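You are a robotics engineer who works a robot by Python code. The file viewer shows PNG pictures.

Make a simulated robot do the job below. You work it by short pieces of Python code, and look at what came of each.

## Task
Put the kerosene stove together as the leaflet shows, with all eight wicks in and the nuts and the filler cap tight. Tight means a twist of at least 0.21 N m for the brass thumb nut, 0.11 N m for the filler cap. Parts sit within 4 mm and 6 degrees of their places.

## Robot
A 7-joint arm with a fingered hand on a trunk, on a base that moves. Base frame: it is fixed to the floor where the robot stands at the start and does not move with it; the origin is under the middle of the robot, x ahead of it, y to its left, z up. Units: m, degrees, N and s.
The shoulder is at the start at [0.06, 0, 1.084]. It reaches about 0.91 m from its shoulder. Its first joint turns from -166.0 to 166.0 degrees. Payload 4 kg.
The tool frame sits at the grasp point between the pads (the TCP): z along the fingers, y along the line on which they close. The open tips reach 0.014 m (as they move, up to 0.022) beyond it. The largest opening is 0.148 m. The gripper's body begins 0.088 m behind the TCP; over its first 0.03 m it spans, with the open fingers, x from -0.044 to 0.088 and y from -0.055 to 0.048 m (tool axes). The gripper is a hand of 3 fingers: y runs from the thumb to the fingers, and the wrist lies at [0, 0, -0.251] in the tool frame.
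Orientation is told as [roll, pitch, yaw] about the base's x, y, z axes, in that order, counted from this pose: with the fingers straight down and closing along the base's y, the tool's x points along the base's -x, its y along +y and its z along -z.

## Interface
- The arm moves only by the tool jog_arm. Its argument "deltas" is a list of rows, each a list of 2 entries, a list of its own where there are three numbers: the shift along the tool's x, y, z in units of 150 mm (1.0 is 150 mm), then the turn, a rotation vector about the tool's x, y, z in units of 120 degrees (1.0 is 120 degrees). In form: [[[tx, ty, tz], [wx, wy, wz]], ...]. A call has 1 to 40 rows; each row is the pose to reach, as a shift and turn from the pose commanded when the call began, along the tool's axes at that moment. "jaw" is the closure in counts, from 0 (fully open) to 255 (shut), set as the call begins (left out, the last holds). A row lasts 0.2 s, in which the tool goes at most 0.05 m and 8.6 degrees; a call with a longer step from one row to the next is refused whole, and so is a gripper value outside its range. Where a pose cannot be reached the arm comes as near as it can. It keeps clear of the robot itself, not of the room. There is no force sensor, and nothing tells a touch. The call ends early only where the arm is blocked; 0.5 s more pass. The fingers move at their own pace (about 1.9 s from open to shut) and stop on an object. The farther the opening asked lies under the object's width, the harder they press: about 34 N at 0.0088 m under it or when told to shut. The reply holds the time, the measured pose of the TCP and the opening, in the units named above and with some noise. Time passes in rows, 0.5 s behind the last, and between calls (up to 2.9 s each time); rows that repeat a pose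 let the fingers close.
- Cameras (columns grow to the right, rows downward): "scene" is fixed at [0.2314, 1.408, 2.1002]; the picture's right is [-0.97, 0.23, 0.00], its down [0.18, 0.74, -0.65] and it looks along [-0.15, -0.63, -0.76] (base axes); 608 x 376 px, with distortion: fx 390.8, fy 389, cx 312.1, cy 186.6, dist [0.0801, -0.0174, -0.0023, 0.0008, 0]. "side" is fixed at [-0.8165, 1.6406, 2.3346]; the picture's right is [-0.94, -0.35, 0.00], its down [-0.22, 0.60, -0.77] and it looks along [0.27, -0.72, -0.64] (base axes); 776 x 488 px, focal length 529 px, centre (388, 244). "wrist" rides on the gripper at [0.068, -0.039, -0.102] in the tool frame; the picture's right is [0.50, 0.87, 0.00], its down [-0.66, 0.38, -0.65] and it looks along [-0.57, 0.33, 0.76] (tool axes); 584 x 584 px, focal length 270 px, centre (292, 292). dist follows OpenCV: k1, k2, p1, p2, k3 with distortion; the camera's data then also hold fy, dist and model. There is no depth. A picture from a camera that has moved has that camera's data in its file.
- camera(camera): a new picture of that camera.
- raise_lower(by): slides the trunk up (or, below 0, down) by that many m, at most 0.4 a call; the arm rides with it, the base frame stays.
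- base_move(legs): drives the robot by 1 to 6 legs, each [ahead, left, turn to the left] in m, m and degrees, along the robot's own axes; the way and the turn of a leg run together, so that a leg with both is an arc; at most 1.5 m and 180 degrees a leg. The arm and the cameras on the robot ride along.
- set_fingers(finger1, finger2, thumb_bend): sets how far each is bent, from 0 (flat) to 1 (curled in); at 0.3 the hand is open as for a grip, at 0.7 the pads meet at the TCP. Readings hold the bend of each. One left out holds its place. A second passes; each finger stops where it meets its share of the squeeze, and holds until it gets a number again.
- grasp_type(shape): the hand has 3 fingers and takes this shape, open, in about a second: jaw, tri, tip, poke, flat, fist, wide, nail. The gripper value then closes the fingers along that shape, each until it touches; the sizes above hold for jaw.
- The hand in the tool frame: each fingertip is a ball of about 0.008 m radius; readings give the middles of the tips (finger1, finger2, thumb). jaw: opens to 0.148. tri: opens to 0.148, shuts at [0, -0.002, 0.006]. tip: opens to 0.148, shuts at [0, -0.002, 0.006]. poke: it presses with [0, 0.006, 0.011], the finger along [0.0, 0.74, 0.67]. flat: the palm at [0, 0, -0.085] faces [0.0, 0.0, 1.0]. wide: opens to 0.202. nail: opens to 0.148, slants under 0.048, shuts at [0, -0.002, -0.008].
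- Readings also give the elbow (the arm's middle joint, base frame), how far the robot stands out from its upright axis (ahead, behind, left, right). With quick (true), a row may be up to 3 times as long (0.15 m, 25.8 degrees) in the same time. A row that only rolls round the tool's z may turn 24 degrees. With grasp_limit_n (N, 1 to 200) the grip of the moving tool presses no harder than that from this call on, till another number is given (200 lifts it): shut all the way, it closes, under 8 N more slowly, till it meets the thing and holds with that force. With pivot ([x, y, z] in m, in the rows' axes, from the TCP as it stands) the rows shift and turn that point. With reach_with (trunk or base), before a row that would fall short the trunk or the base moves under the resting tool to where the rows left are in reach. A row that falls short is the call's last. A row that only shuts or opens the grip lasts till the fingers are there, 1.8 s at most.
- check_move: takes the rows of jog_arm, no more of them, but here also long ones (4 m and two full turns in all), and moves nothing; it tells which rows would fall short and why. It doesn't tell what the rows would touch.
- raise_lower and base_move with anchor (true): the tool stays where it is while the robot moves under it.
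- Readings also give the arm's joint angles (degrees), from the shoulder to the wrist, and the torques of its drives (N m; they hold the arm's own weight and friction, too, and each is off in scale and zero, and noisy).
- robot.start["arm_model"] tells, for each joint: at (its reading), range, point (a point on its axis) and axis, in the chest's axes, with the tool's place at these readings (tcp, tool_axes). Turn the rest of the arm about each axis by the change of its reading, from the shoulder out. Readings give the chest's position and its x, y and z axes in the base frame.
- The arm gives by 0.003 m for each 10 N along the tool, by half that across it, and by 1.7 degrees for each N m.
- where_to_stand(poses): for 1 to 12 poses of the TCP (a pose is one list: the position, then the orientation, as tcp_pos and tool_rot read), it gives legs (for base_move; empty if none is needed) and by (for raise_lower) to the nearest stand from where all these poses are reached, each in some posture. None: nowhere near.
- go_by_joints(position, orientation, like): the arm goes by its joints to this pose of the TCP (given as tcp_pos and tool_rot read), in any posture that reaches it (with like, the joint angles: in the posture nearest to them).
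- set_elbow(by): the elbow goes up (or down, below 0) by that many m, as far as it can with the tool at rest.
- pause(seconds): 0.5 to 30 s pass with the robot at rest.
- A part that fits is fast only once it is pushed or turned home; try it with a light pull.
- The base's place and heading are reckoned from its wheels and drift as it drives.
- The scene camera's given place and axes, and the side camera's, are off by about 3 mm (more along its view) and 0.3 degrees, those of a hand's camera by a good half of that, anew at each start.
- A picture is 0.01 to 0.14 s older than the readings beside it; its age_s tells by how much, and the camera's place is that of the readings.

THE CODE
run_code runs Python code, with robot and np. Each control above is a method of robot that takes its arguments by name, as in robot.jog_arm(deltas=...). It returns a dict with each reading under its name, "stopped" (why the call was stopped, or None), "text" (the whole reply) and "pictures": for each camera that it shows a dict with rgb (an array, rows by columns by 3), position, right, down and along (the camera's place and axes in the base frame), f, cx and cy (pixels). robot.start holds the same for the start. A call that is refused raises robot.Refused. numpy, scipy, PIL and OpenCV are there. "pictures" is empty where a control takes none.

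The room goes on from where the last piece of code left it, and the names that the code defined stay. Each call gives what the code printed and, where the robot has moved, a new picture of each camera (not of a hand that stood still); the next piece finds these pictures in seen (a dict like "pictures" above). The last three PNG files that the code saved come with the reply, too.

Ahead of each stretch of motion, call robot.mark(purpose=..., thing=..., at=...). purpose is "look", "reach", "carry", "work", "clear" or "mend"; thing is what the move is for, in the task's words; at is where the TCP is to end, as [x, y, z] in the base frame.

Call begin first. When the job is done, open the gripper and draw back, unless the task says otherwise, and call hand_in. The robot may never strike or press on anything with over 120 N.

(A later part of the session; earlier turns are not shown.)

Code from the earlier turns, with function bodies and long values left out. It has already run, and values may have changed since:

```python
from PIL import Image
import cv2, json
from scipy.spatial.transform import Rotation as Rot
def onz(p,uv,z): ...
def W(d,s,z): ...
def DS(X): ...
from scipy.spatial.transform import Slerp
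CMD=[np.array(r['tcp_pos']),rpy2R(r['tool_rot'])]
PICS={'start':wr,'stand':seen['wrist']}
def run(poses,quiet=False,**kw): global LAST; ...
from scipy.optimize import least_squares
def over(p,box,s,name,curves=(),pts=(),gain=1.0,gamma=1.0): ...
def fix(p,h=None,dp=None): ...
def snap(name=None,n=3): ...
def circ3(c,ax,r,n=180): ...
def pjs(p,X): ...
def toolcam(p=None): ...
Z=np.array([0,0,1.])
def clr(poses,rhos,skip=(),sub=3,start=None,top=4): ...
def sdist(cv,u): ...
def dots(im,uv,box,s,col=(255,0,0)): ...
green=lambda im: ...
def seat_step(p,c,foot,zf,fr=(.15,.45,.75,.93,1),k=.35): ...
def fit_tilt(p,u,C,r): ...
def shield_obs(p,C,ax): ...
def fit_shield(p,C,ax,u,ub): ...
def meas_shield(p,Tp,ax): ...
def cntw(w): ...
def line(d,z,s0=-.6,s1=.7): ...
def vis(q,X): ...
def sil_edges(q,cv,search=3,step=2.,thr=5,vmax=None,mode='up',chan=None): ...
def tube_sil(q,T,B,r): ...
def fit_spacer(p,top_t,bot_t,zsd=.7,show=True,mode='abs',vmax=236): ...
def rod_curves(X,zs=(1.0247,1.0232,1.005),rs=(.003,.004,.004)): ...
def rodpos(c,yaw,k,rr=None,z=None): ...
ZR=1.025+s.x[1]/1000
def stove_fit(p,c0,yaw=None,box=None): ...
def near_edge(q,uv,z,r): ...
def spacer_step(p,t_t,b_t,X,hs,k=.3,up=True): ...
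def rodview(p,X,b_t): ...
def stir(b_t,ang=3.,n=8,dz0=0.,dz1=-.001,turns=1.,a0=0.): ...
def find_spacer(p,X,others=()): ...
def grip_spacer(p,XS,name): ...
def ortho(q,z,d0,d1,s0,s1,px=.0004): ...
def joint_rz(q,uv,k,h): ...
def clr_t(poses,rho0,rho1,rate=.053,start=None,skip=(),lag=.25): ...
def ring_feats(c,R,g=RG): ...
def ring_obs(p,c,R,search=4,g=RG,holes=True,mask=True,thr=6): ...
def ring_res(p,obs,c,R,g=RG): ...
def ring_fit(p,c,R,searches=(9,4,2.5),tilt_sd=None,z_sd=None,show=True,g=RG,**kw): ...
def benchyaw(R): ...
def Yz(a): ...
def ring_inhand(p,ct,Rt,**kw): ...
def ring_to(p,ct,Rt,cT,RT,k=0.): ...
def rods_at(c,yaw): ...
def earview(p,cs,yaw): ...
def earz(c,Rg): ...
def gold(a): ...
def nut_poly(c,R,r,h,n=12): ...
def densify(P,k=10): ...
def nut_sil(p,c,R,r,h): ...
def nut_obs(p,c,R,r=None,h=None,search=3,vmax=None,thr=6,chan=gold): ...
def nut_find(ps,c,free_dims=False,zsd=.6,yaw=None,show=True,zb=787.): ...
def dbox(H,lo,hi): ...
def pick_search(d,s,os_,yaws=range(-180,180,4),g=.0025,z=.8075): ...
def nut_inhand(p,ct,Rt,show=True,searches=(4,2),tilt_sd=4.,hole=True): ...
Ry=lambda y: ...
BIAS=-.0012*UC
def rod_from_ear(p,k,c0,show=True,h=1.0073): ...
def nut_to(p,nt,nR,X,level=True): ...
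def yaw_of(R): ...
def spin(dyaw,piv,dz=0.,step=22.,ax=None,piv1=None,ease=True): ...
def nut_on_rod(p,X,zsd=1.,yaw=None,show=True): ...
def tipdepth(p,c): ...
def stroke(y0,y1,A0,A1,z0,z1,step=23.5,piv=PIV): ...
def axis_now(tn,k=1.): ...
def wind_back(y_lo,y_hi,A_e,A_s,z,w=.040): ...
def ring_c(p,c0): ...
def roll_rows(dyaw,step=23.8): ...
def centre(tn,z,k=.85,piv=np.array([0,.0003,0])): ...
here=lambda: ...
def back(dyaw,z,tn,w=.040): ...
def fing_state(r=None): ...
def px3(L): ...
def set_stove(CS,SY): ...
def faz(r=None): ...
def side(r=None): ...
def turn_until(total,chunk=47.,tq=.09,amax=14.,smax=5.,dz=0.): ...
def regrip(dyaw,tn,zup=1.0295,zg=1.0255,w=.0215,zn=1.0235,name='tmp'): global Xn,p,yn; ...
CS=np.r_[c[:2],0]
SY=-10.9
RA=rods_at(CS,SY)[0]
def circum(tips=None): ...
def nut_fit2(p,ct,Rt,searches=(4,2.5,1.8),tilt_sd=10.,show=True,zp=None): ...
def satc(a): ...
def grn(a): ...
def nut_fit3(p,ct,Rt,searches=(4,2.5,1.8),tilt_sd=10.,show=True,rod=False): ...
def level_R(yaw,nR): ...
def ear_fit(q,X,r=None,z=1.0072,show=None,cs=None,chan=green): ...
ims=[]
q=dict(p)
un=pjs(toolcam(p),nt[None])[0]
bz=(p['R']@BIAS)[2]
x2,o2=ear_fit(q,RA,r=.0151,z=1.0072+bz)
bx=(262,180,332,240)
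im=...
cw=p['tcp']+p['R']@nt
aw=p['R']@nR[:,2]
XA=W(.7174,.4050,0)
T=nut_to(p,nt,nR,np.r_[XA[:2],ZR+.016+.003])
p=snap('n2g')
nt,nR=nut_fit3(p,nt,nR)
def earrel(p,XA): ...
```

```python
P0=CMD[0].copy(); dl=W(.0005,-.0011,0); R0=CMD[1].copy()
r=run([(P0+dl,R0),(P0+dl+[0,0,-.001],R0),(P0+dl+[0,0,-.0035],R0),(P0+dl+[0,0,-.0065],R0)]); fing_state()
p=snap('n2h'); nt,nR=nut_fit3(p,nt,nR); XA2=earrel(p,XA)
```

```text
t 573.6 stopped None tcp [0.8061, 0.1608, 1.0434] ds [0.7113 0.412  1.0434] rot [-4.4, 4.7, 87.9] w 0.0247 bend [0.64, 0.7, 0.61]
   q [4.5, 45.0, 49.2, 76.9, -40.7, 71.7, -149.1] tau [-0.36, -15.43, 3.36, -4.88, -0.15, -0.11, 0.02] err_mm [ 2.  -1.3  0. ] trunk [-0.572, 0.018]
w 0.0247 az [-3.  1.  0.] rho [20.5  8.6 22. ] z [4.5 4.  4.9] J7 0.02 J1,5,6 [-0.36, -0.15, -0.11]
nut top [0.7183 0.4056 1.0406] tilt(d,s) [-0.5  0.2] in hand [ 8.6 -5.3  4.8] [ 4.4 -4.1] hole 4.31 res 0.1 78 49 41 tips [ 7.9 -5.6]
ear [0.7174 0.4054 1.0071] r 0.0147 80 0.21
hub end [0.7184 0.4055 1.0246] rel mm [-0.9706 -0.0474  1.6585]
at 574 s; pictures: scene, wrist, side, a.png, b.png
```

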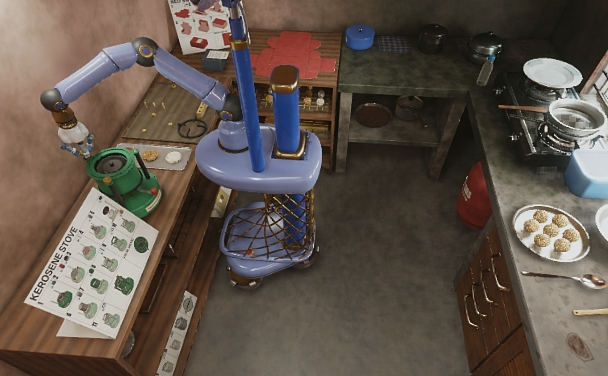

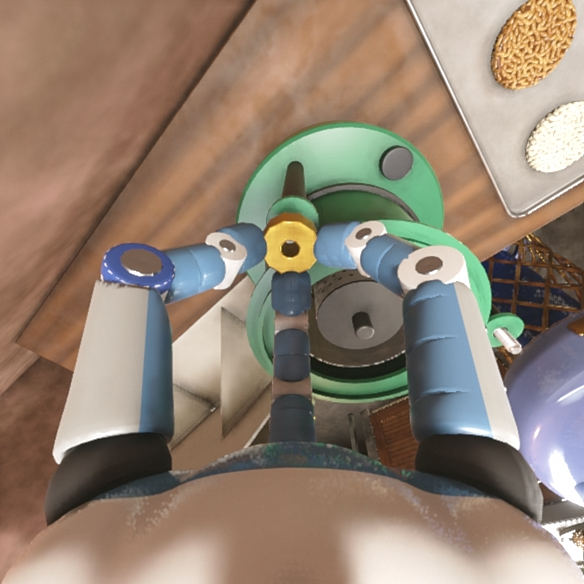

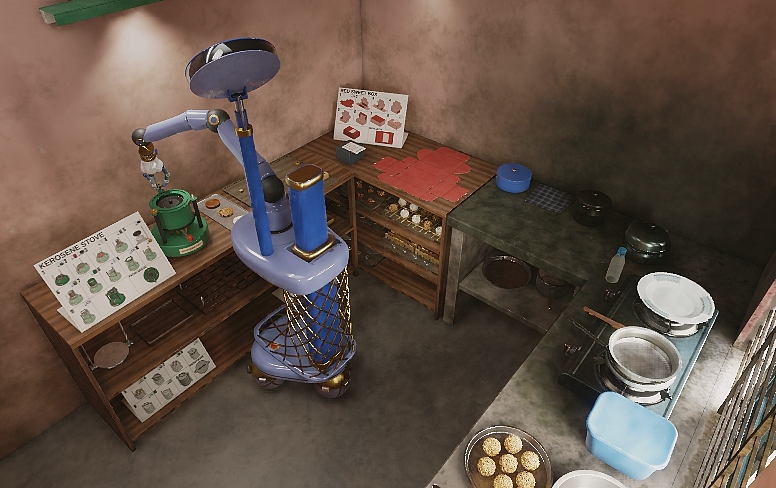

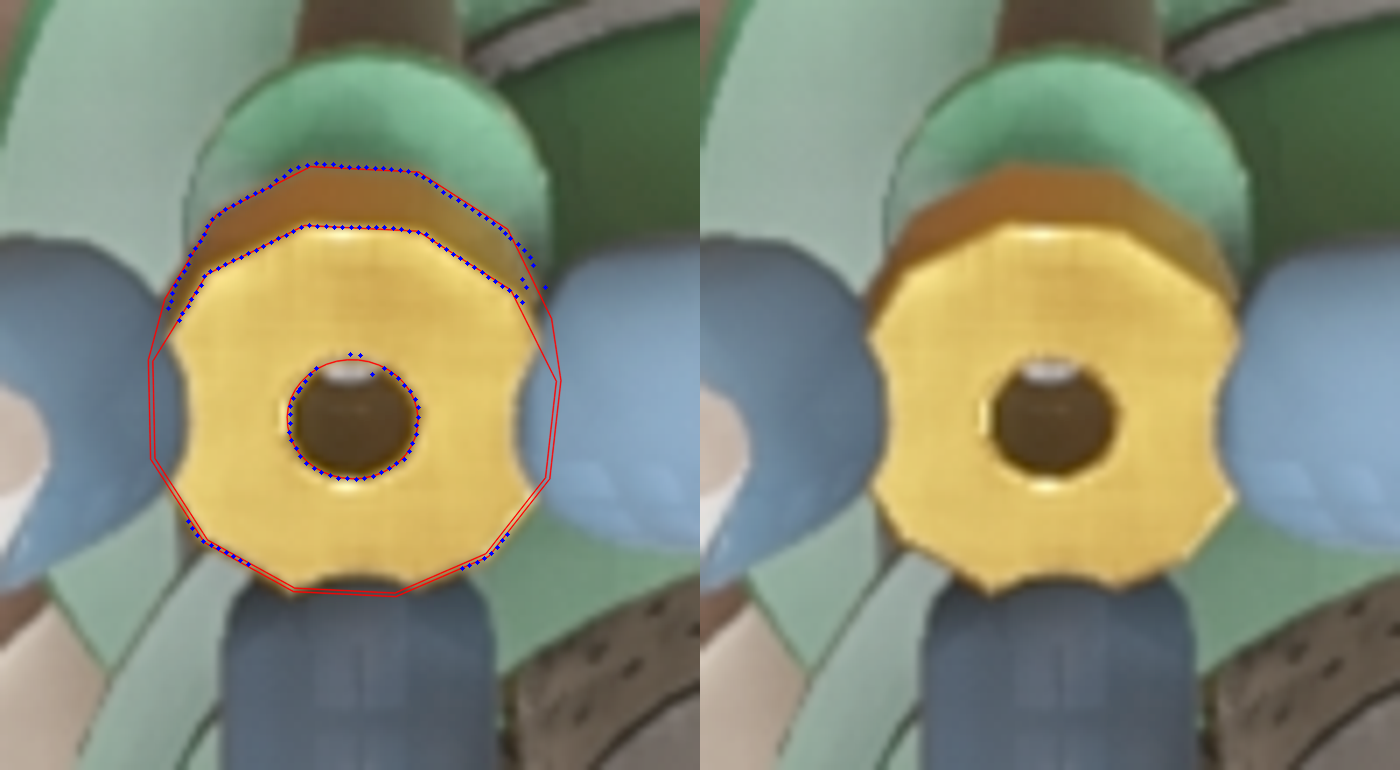

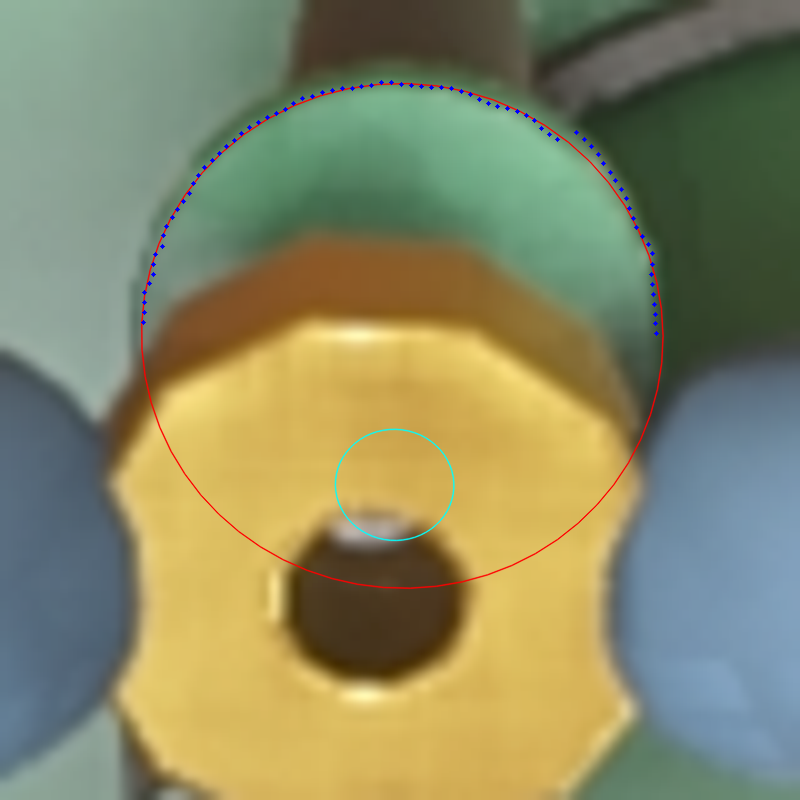

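```python
p=snap('n2i',n=8); tc=toolcam(p); u=pjs(tc,nt[None])[0].astype(int); bx=(u[0]-14,u[1]-22,u[0]+14,u[1]+12)
ax=nR[:,2]
im=over(tc,bx,24,None,curves=[circ3(nt,ax,.0043,40),circ3(nt-ax*.016,ax,.0043,40),circ3(nt-ax*.0143,ax,.003,40),circ3(nt-ax*.016,ax,.003,40)],gamma=.7); im0=over(tc,bx,24,None,gamma=.7)
Image.fromarray(np.hstack([im,im0])).save('a.png')
ims=[]
for k in ('n1d','n1e','n1f','n1g'):
    q=toolcam(PICS[k]); im=over(q,(272,240,312,290),8,None,gamma=.7); cv2.putText(im,'%s %.4f %.1f'%(k,PICS[k]['read'][0][2],PICS[k]['tau'][1]),(3,14),0,.5,(255,0,0),1); ims.append(im)
Image.fromarray(np.hstack(ims)).save('b.png')
```

```text
at 574 s; pictures: a.png, b.png
```

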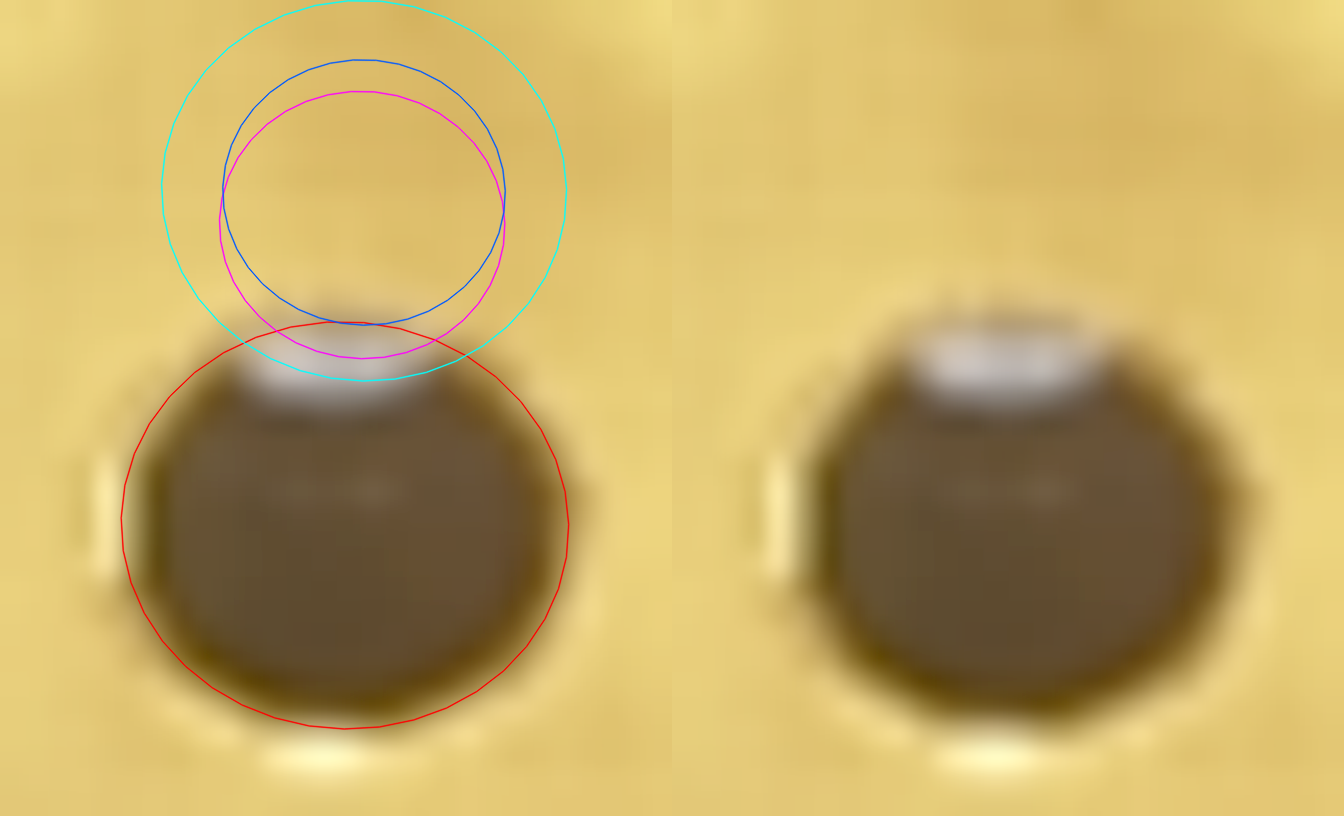

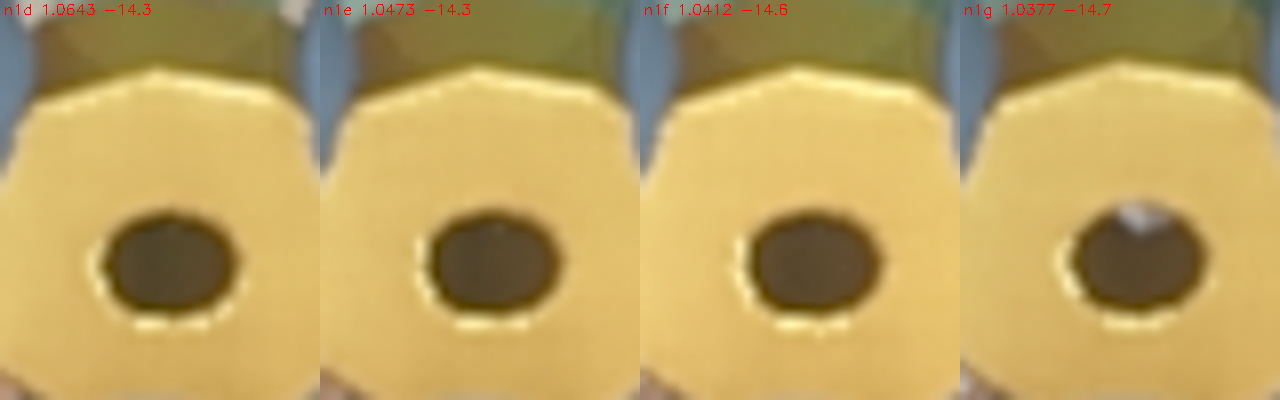

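```python
P0=CMD[0].copy(); dl=W(-.0006,.0007,0); R0=CMD[1].copy()
r=run([(P0+dl,R0),(P0+dl+[0,0,-.002],R0),(P0+dl+[0,0,-.0045],R0)]); fing_state()
p=snap('n2j'); nt,nR=nut_fit3(p,nt,nR); XA2=earrel(p,XA)
```

```text
t 574.5 stopped None tcp [0.8059, 0.1603, 1.0381] ds [0.7112 0.4115 1.0381] rot [-4.4, 4.7, 87.9] w 0.0247 bend [0.64, 0.7, 0.61]
   q [4.5, 45.3, 49.0, 77.5, -40.9, 71.0, -148.8] tau [0.31, -17.04, 4.06, -5.2, -0.23, -0.08, 0.03] err_mm [ 2.1 -2.7 -0.8] trunk [-0.572, 0.018]
w 0.0247 az [-3.  1.  0.] rho [20.5  8.6 22. ] z [4.5 4.  4.9] J7 0.03 J1,5,6 [0.31, -0.23, -0.08]
nut top [0.7182 0.4052 1.0344] tilt(d,s) [-1.  -0.6] in hand [ 8.6 -5.4  5.2] [ 5.  -3.3] hole 4.37 res 0.14 78 50 42 tips [ 7.9 -5.6]
ear [0.7181 0.4047 1.0071] r 0.0147 75 0.2
hub end [0.7185 0.4053 1.0184] rel mm [-0.3943 -0.6067  7.8932]
at 575 s; pictures: scene, wrist, side, a.png, b.png
```

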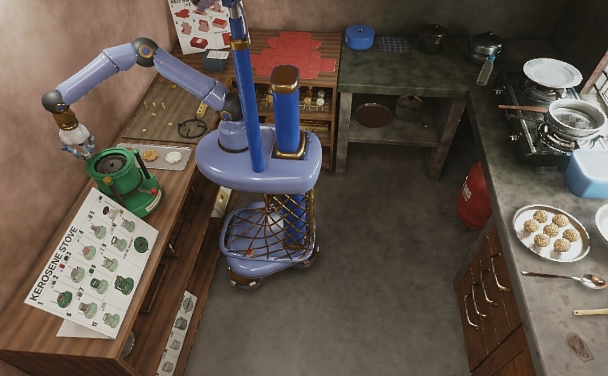

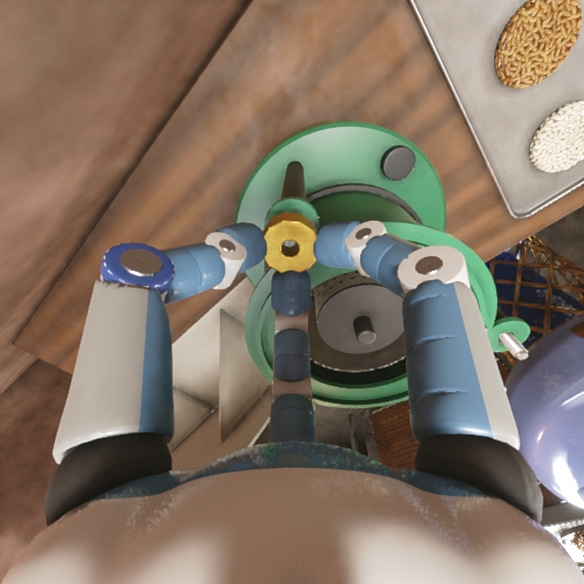

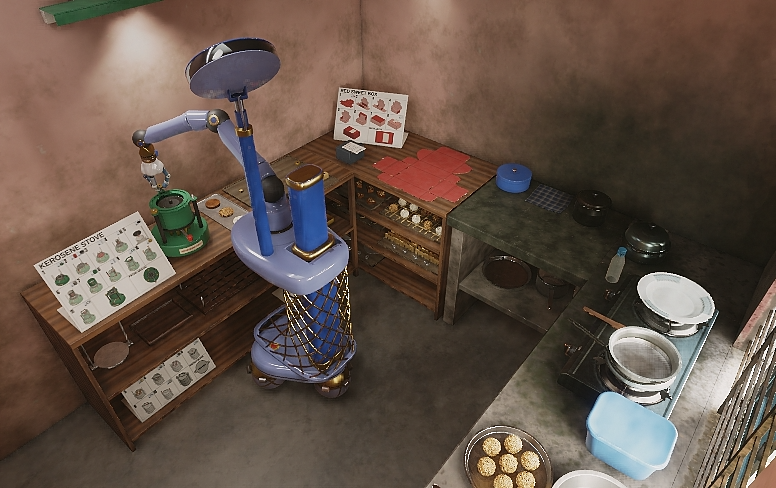

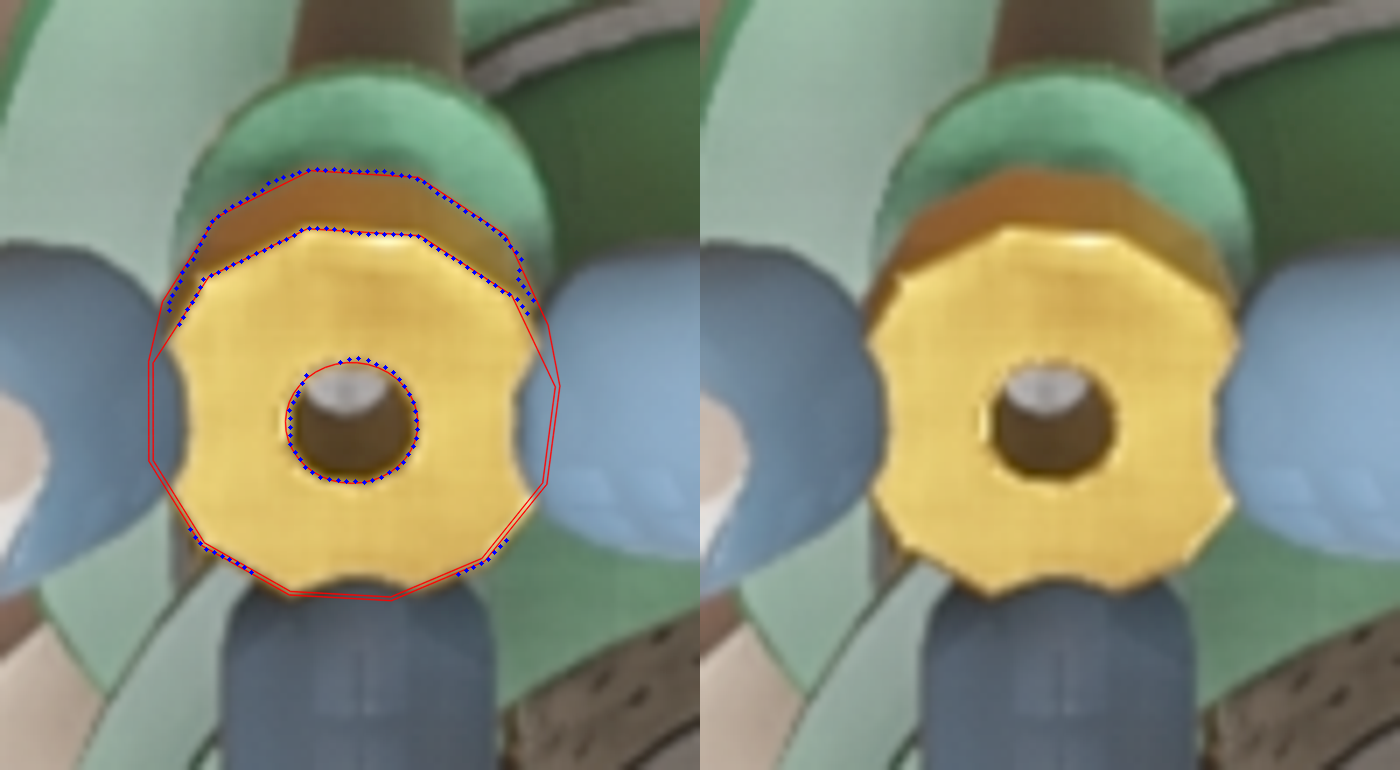

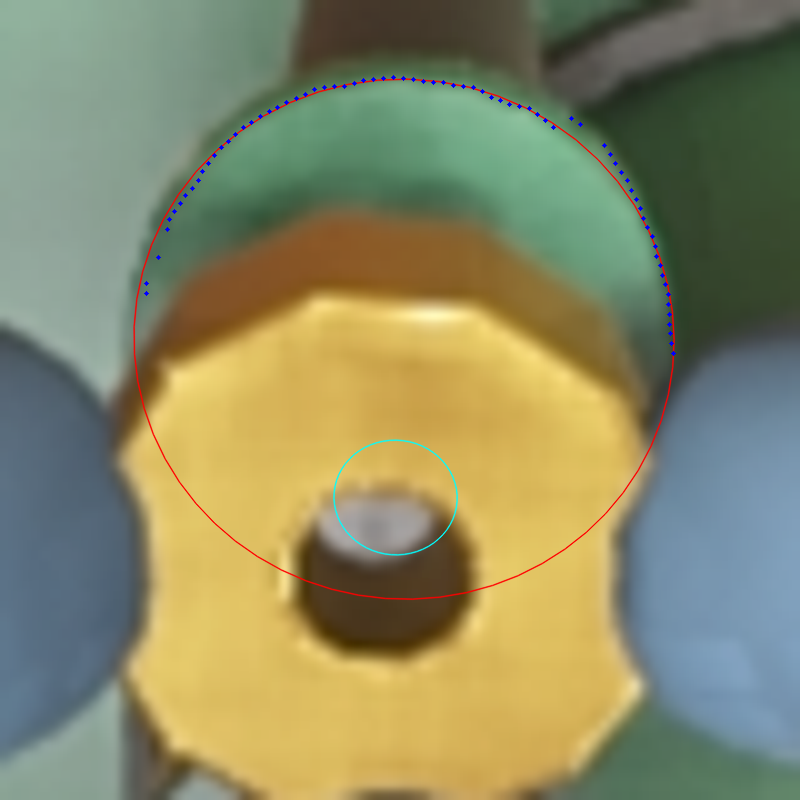

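```python
P0=CMD[0].copy(); dl=W(.0002,.0003,0); R0=CMD[1].copy()
r=run([(P0+dl+[0,0,-.002],R0),(P0+dl+[0,0,-.0045],R0),(P0+dl+[0,0,-.0068],R0)]); fing_state()
p=snap('n2k'); nt,nR=nut_fit3(p,nt,nR)
```

```text
t 575.4 stopped None tcp [0.8058, 0.1614, 1.0315] ds [0.7108 0.4125 1.0315] rot [-4.4, 4.7, 88.0] w 0.0247 bend [0.64, 0.71, 0.61]
   q [4.4, 45.7, 48.6, 78.0, -41.3, 70.1, -148.4] tau [0.21, -17.58, 4.2, -5.57, -0.21, -0.09, -0.03] err_mm [ 1.7 -1.8 -0.6] trunk [-0.572, 0.018]
w 0.0247 az [-3.  1.  0.] rho [20.5  8.6 22. ] z [4.5 4.  4.9] J7 -0.03 J1,5,6 [0.21, -0.21, -0.09]
nut top [0.7184 0.4055 1.0277] tilt(d,s) [ 0.1 -1.8] in hand [ 8.7 -5.5  5.1] [ 6.5 -3.9] hole 4.4 res 0.1 76 50 45 tips [ 7.9 -5.6]
at 575 s; pictures: scene, wrist, side, a.png
```

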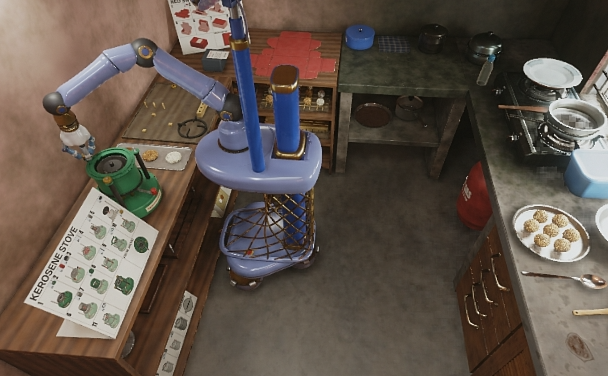

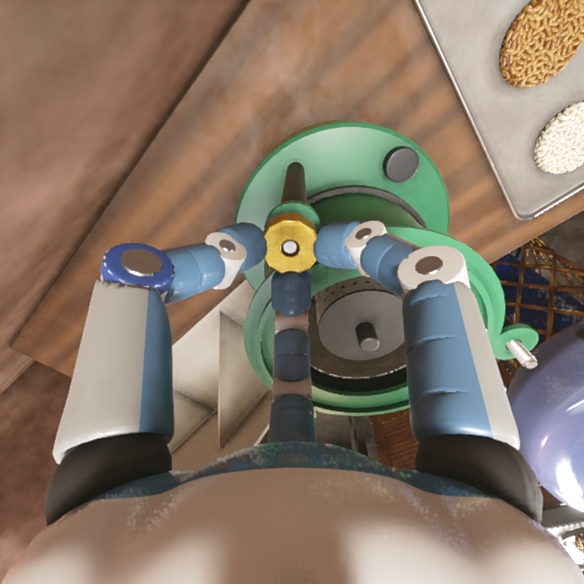

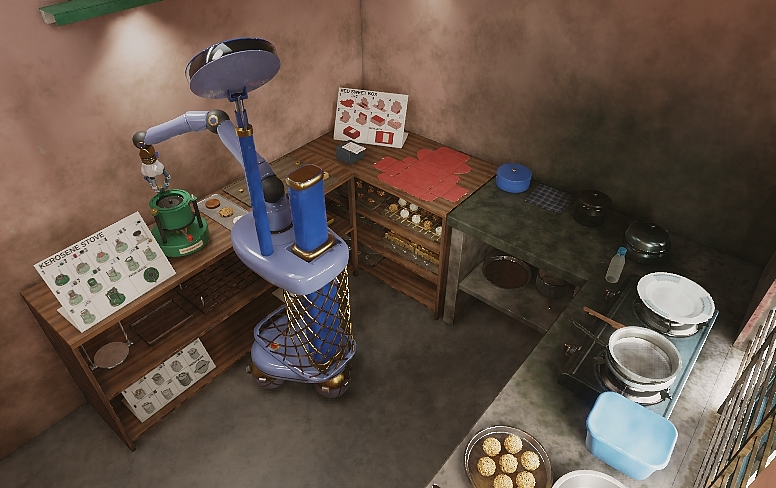

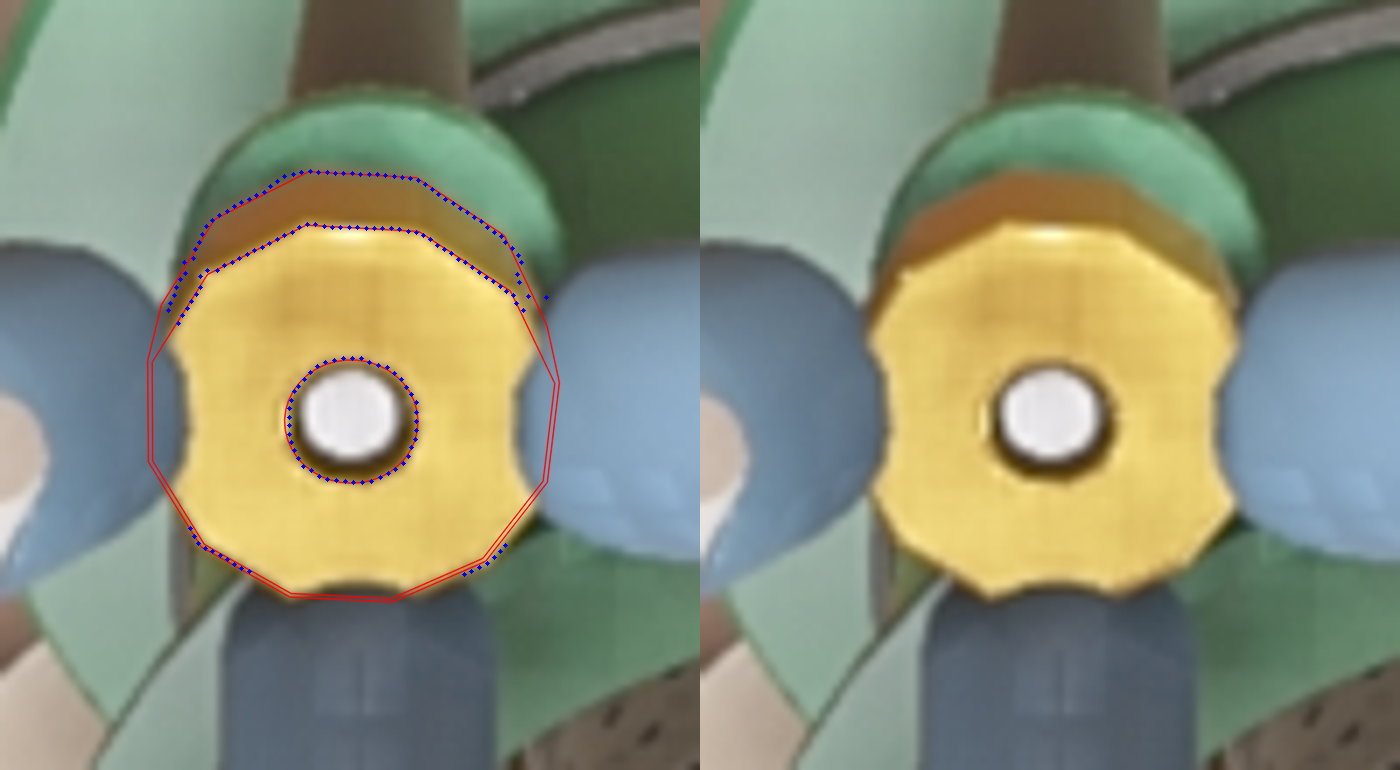

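```python
Xn=p['tcp']+p['R']@nt; Xtrue=Xn-p['R']@BIAS; off=p['tcp']-CMD[0]; print(DS(Xtrue),off)
robot.mark(purpose='work',thing='brass thumb nut',at=[float(x) for x in np.r_[Xtrue[:2],1.025]])
run(here(),jaw=cntw(.040),grasp_limit_n=200,quiet=True); fing_state()
T=(np.r_[(Xtrue-off)[:2],1.0290],Ry(92)); P0,R0=CMD[0].copy(),CMD[1].copy(); sl=Slerp([0,1],Rot.from_matrix([R0,T[1]]))
run([(P0+(T[0]-P0)*t,sl(t).as_matrix()) for t in (.55,1)]); fing_state()
p=snap('n2l'); Xn,yn,tn=nut_on_rod(p,np.r_[Xn[:2],1.0273],zsd=.15)
```

```text
[0.7192 0.4047 1.0278] [ 0.0011 -0.0015 -0.0004]
w 0.0423 az [ 1. -0.  1.] rho [27.7 28.3 29.5] z [6.7 5.2 5.4] J7 -0.01 J1,5,6 [-0.03, -0.14, -0.09]
t 577.7 stopped None tcp [0.8122, 0.1521, 1.0282] ds [0.7199 0.4057 1.0282] rot [-0.1, -0.1, 92.1] w 0.0404 bend [0.59, 0.57, 0.6]
   q [6.2, 50.6, 50.7, 70.8, -38.1, 75.3, -158.0] tau [0.99, -17.84, 3.75, -6.2, -0.62, -0.41, -0.04] err_mm [ 2.  -0.7 -0.8] trunk [-0.572, 0.018]
w 0.0404 az [ 1. -2. -1.] rho [27.7 31.6 28. ] z [6.7 7.3 6.2] J7 -0.04 J1,5,6 [0.99, -0.62, -0.41]
nut [0.7181 0.4059 1.0274] yaw 9.5 cost 0.066 in tool (true) [0.2 0.1 1.4]
at 578 s; pictures: scene, wrist, side, a.png
```

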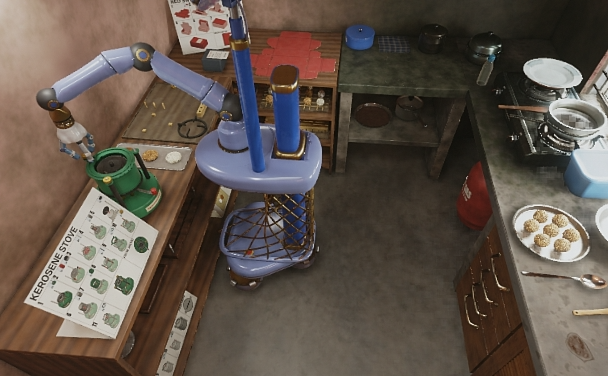

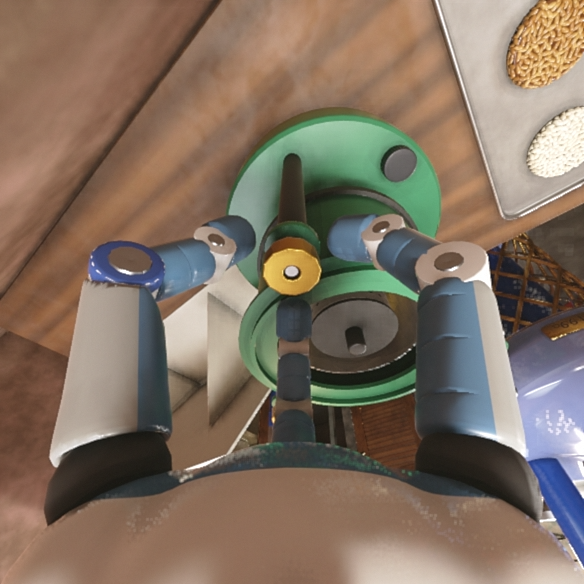

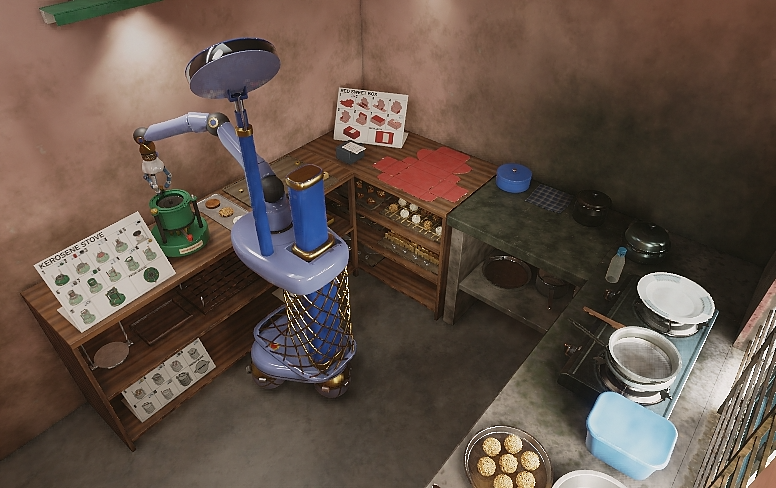

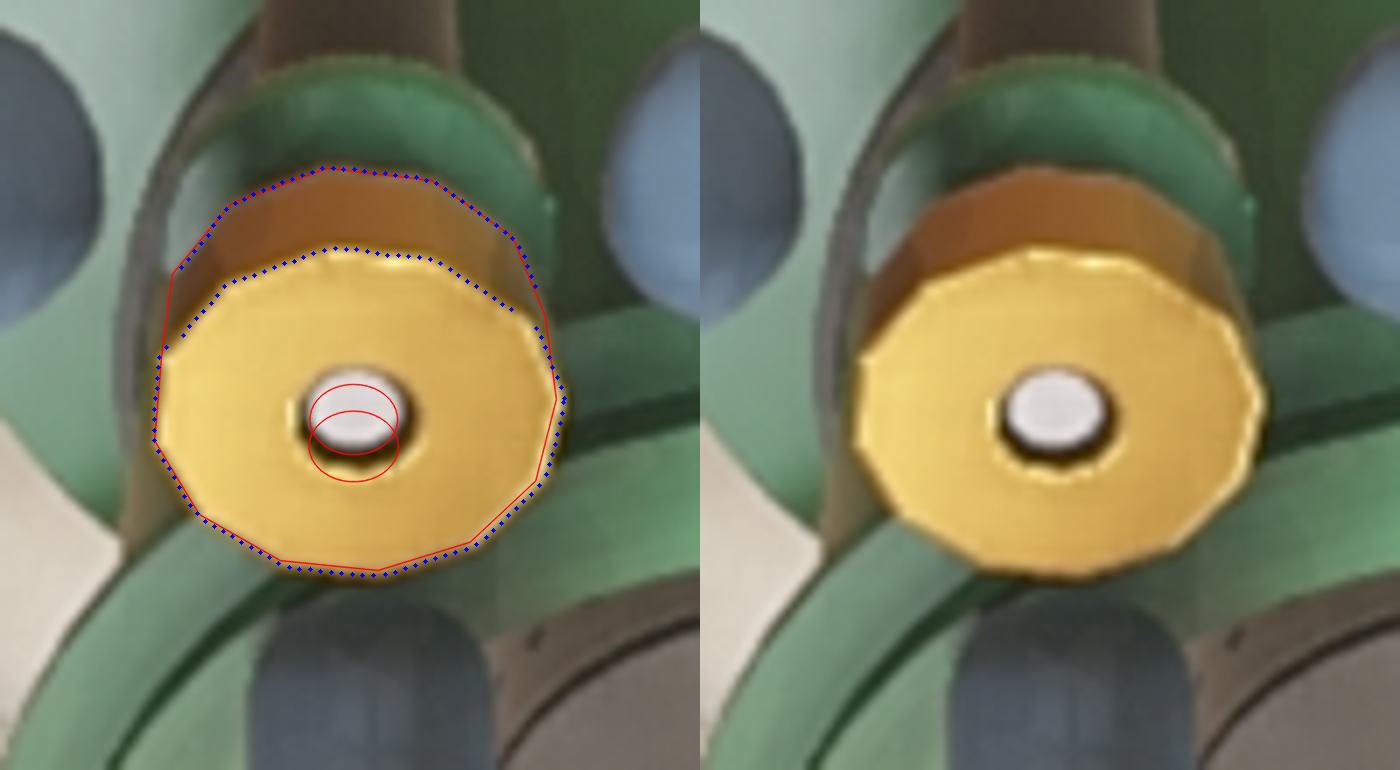

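```python
run([(CMD[0]+[0,0,.002],CMD[1].copy())]); fing_state()
p=snap('n2m'); Xn,yn,tn=nut_on_rod(p,np.r_[Xn[:2],1.0273],zsd=.15)
```

```text
t 578.4 stopped None tcp [0.8126, 0.1512, 1.03] ds [0.7205 0.405  1.03  ] rot [-0.1, 0.0, 92.0] w 0.0396 bend [0.59, 0.62, 0.6]
   q [6.0, 50.5, 50.7, 70.4, -38.1, 75.5, -158.0] tau [-0.47, -17.78, 4.09, -4.99, -0.09, -0.16, 0.03] err_mm [ 2.4 -1.6 -1. ] trunk [-0.572, 0.018]
w 0.0396 az [ 1.  3. -1.] rho [27.7 24.9 28. ] z [6.7 4.7 6.2] J7 0.03 J1,5,6 [-0.47, -0.09, -0.16]
nut [0.7174 0.4061 1.0274] yaw 8.4 cost 0.05 in tool (true) [-0.8  1.5  2.8]
at 578 s; pictures: scene, wrist, side, a.png
```

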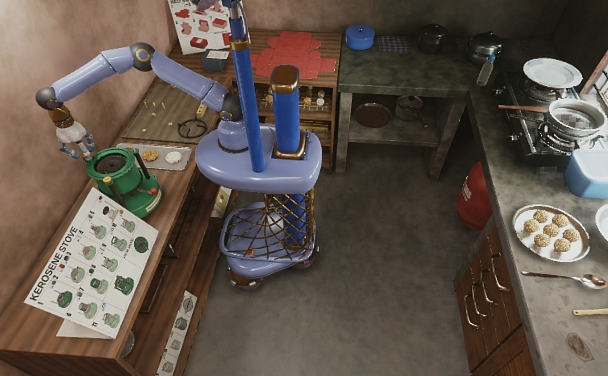

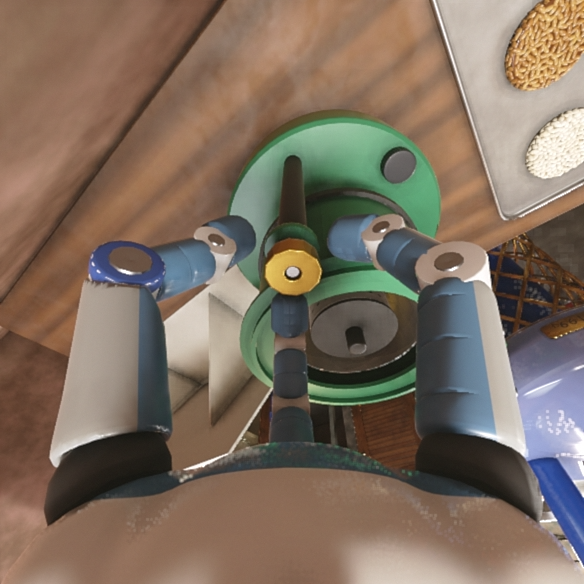

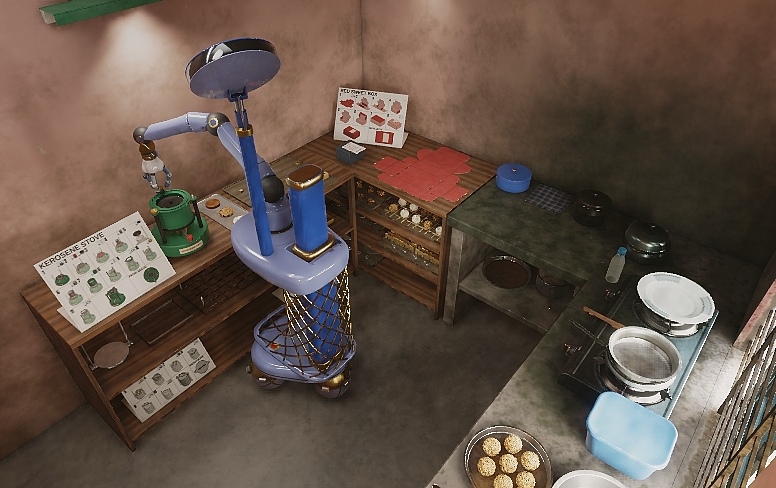

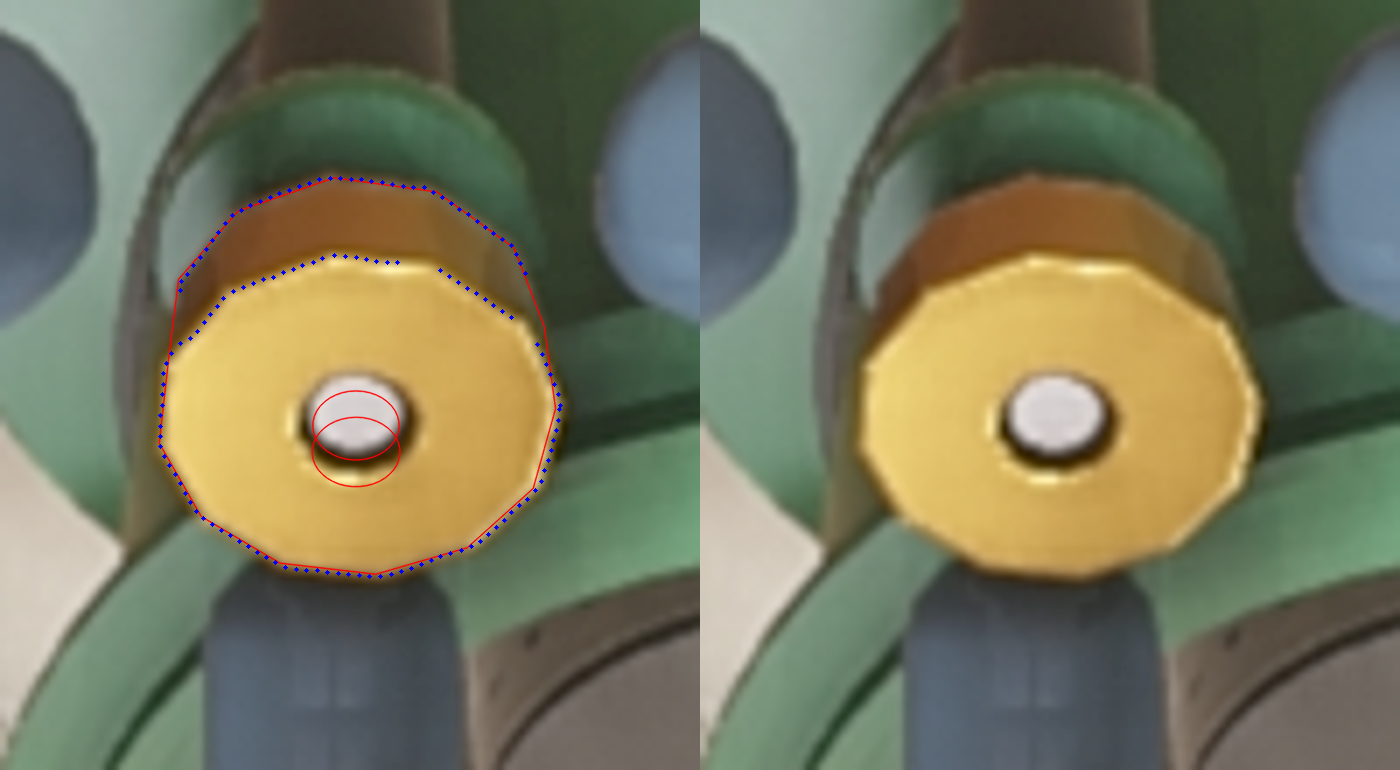

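```python
for k in ('n2l','n2m','n1Ba','n1Bb'):
    q=fix(PICS[k]); X0=Xn if k[1]=='2' else np.r_[rods_at(CS,SY)[1][:2],1.0235]
    c,y,t=nut_on_rod(q,X0,zsd=5,show=False); print(k,q['tcp'][2].round(4),q['read'][0][2],q['cmd'][0][2].round(4))
    c2,R2=nut_fit3(q,t+BIAS,q['R'].T@Yz(y),show=False,tilt_sd=1.)
```

```text
nut [0.7189 0.4051 1.0293] yaw 9.9 cost 0.029 in tool (true) [ 1.3 -0.3 -0.5]
n2l 1.0288 1.0282 1.029
nut top [0.7192 0.4048 1.0295] tilt(d,s) [ 0.5 -0.4] in hand [ 0.7  0.2 -0.8] [ 0.5 -0.4] hole 4.24 res 0.15 115 46 37 tips [-2.2  1.1]
nut [0.718  0.4054 1.0287] yaw 9.8 cost 0.03 in tool (true) [0.  1.1 1.5]
n2m 1.0302 1.03 1.031
nut top [0.719  0.4046 1.03  ] tilt(d,s) [-0.5  0.4] in hand [0.  1.1 0.2] [-0.5  0.2] hole 4.28 res 0.14 93 44 38 tips [ 1.7 -1.2]
nut [0.5914 0.5157 1.0228] yaw 18.1 cost 0.04 in tool (true) [1.8 2.5 4.6]
n1Ba 1.0274 1.0277 1.0285
nut top [0.5928 0.5155 1.0206] tilt(d,s) [-4.   0.9] in hand [-0.4  3.9  6.8] [ 3.7 -1.7] hole 4.66 res 0.14 111 39 23 tips [-0.4  0. ]
nut [0.5915 0.5161 1.023 ] yaw 18.4 cost 0.039 in tool (true) [0.4 0.7 1.4]
n1Bb 1.0244 1.0237 1.0255
nut top [0.5928 0.516  1.0208] tilt(d,s) [-4.1  1.5] in hand [-1.7  2.   3.6] [ 4.1 -1.3] hole 4.63 res 0.15 97 36 25 tips [-0.4  0. ]
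at 578 s; pictures: none, as the robot has not moved
```

```python
tn=np.array([0.0002,.0011,.0015])
run([centre(tn,CMD[0][2]-.0003,k=.8)],jaw=cntw(.0215)); fing_state()
p=snap('n2n'); Xn,yn,tn=nut_on_rod(p,np.r_[Xn[:2],1.029],zsd=.15)
```

```text
t 580.1 stopped None tcp [0.8122, 0.1504, 1.0286] ds [0.7204 0.4041 1.0286] rot [-0.2, 0.1, 91.9] w 0.0254 bend [0.65, 0.64, 0.63]
   q [6.3, 50.2, 50.7, 71.1, -38.1, 75.1, -157.8] tau [-0.09, -19.51, 5.31, -5.19, 0.33, 0.09, 0.03] err_mm [ 2.7 -2.2 -2.1] trunk [-0.572, 0.018]
w 0.0254 az [1. 4. 1.] rho [17.8 18.7 19.1] z [4.5 4.7 5.8] J7 0.03 J1,5,6 [-0.09, 0.33, 0.09]
nut [0.7194 0.4054 1.029 ] yaw 8.5 cost 0.032 in tool (true) [ 0.1 -0.2  0.7]
at 580 s; pictures: scene, wrist, side, a.png
```

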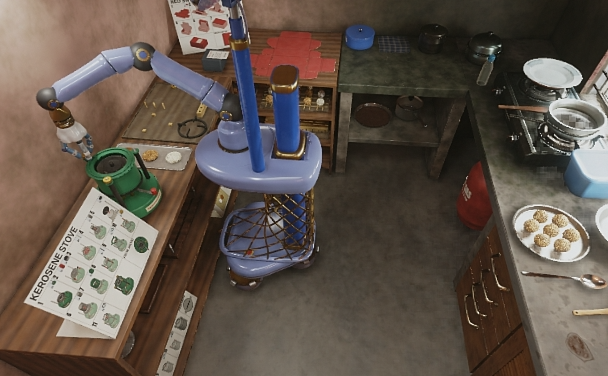

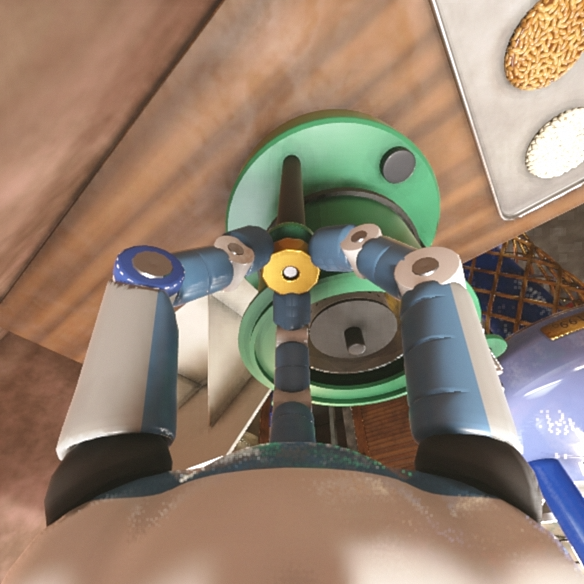

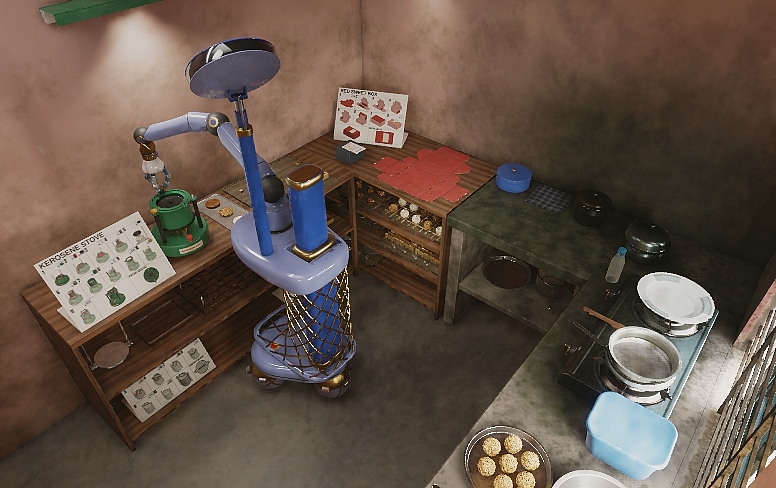

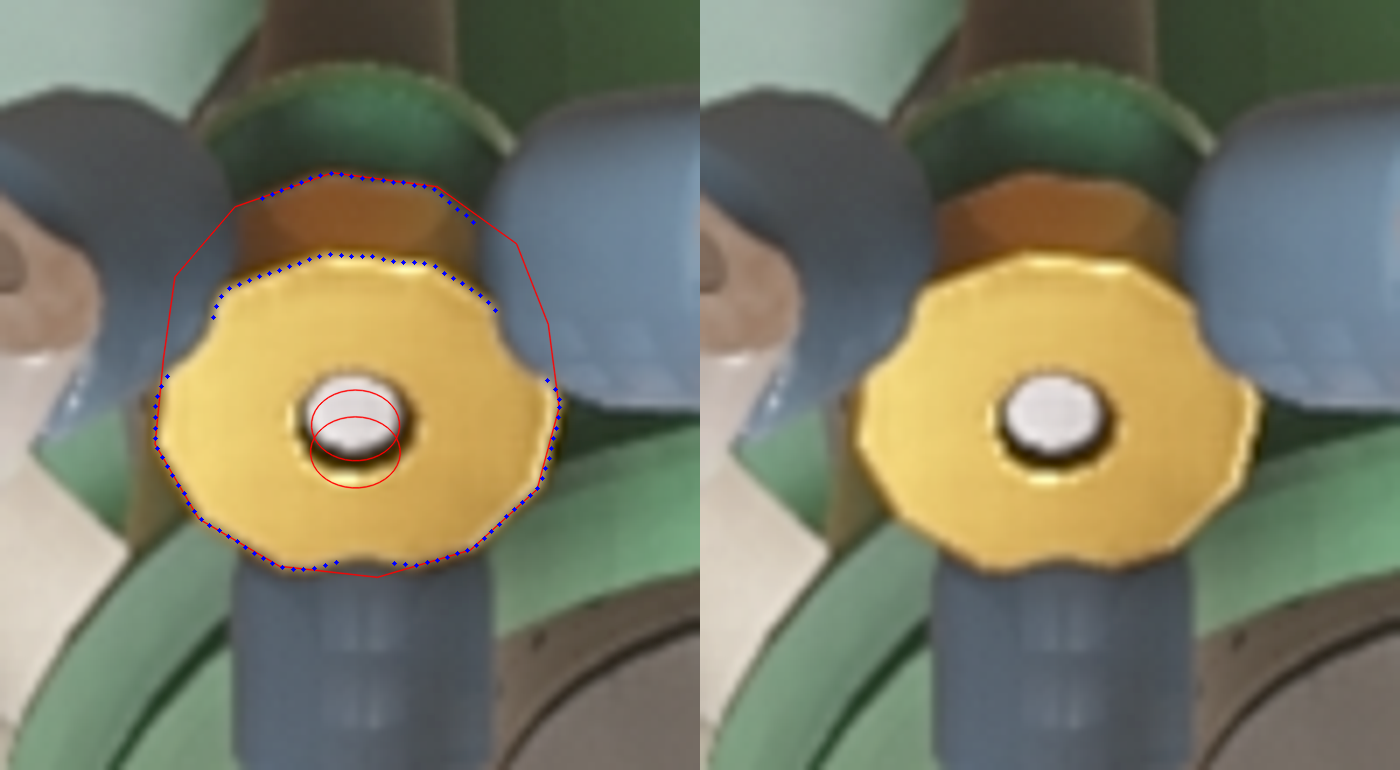

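```python
def stroke(total,dz=-.001,step=23.):
    P0=CMD[0].copy(); R0=CMD[1].copy(); n=max(1,int(np.ceil(abs(total)/step+.7))); st=np.ones(n)
    if n>2: st[0]=.7; st[-1]=.6
    f=np.cumsum(st)/st.sum(); return [(P0+[0,0,dz*min(1,1.5*t)],Yz(-total*t)@R0) for t in f]
ps=stroke(318,dz=-.0013); c=clr(ps,.019,skip=('rodA','ring','earA','spA','nutA','flange'))
if c>.008:
    run(ps[:7],quick=True); fing_state()
    p=snap('n2o'); Xn,yn,tn=nut_on_rod(p,np.r_[Xn[:2],1.0287],zsd=.15); print(side(),faz())
```

```text
clear [('shield', 0.0159), ('wall', 0.0179), ('outer', 0.0284), ('spreader', 0.0451)]
t 581.8 stopped None tcp [0.8112, 0.1524, 1.0283] ds [0.7188 0.4057 1.0283] rot [0.1, -0.1, -57.1] w 0.0253 bend [0.65, 0.65, 0.63]
   q [-8.9, 42.5, 20.8, 71.1, -14.9, 68.9, -21.7] tau [1.56, -19.53, 0.28, -8.04, -0.8, -0.37, -0.01] err_mm [ 1.7 -0.2 -1.5] trunk [-0.572, 0.018]
w 0.0253 az [-1. -3.  1.] rho [18.1 19.3 17. ] z [5.  4.9 5.1] J7 -0.01 J1,5,6 [1.56, -0.8, -0.37]
nut [0.7189 0.4063 1.0287] yaw 7.9 cost 0.065 in tool (true) [ 1.  -0.2 -0. ]
3.4465054765660827 [-0.6078 -3.3603  1.011 ]
at 582 s; pictures: scene, wrist, side, a.png
```

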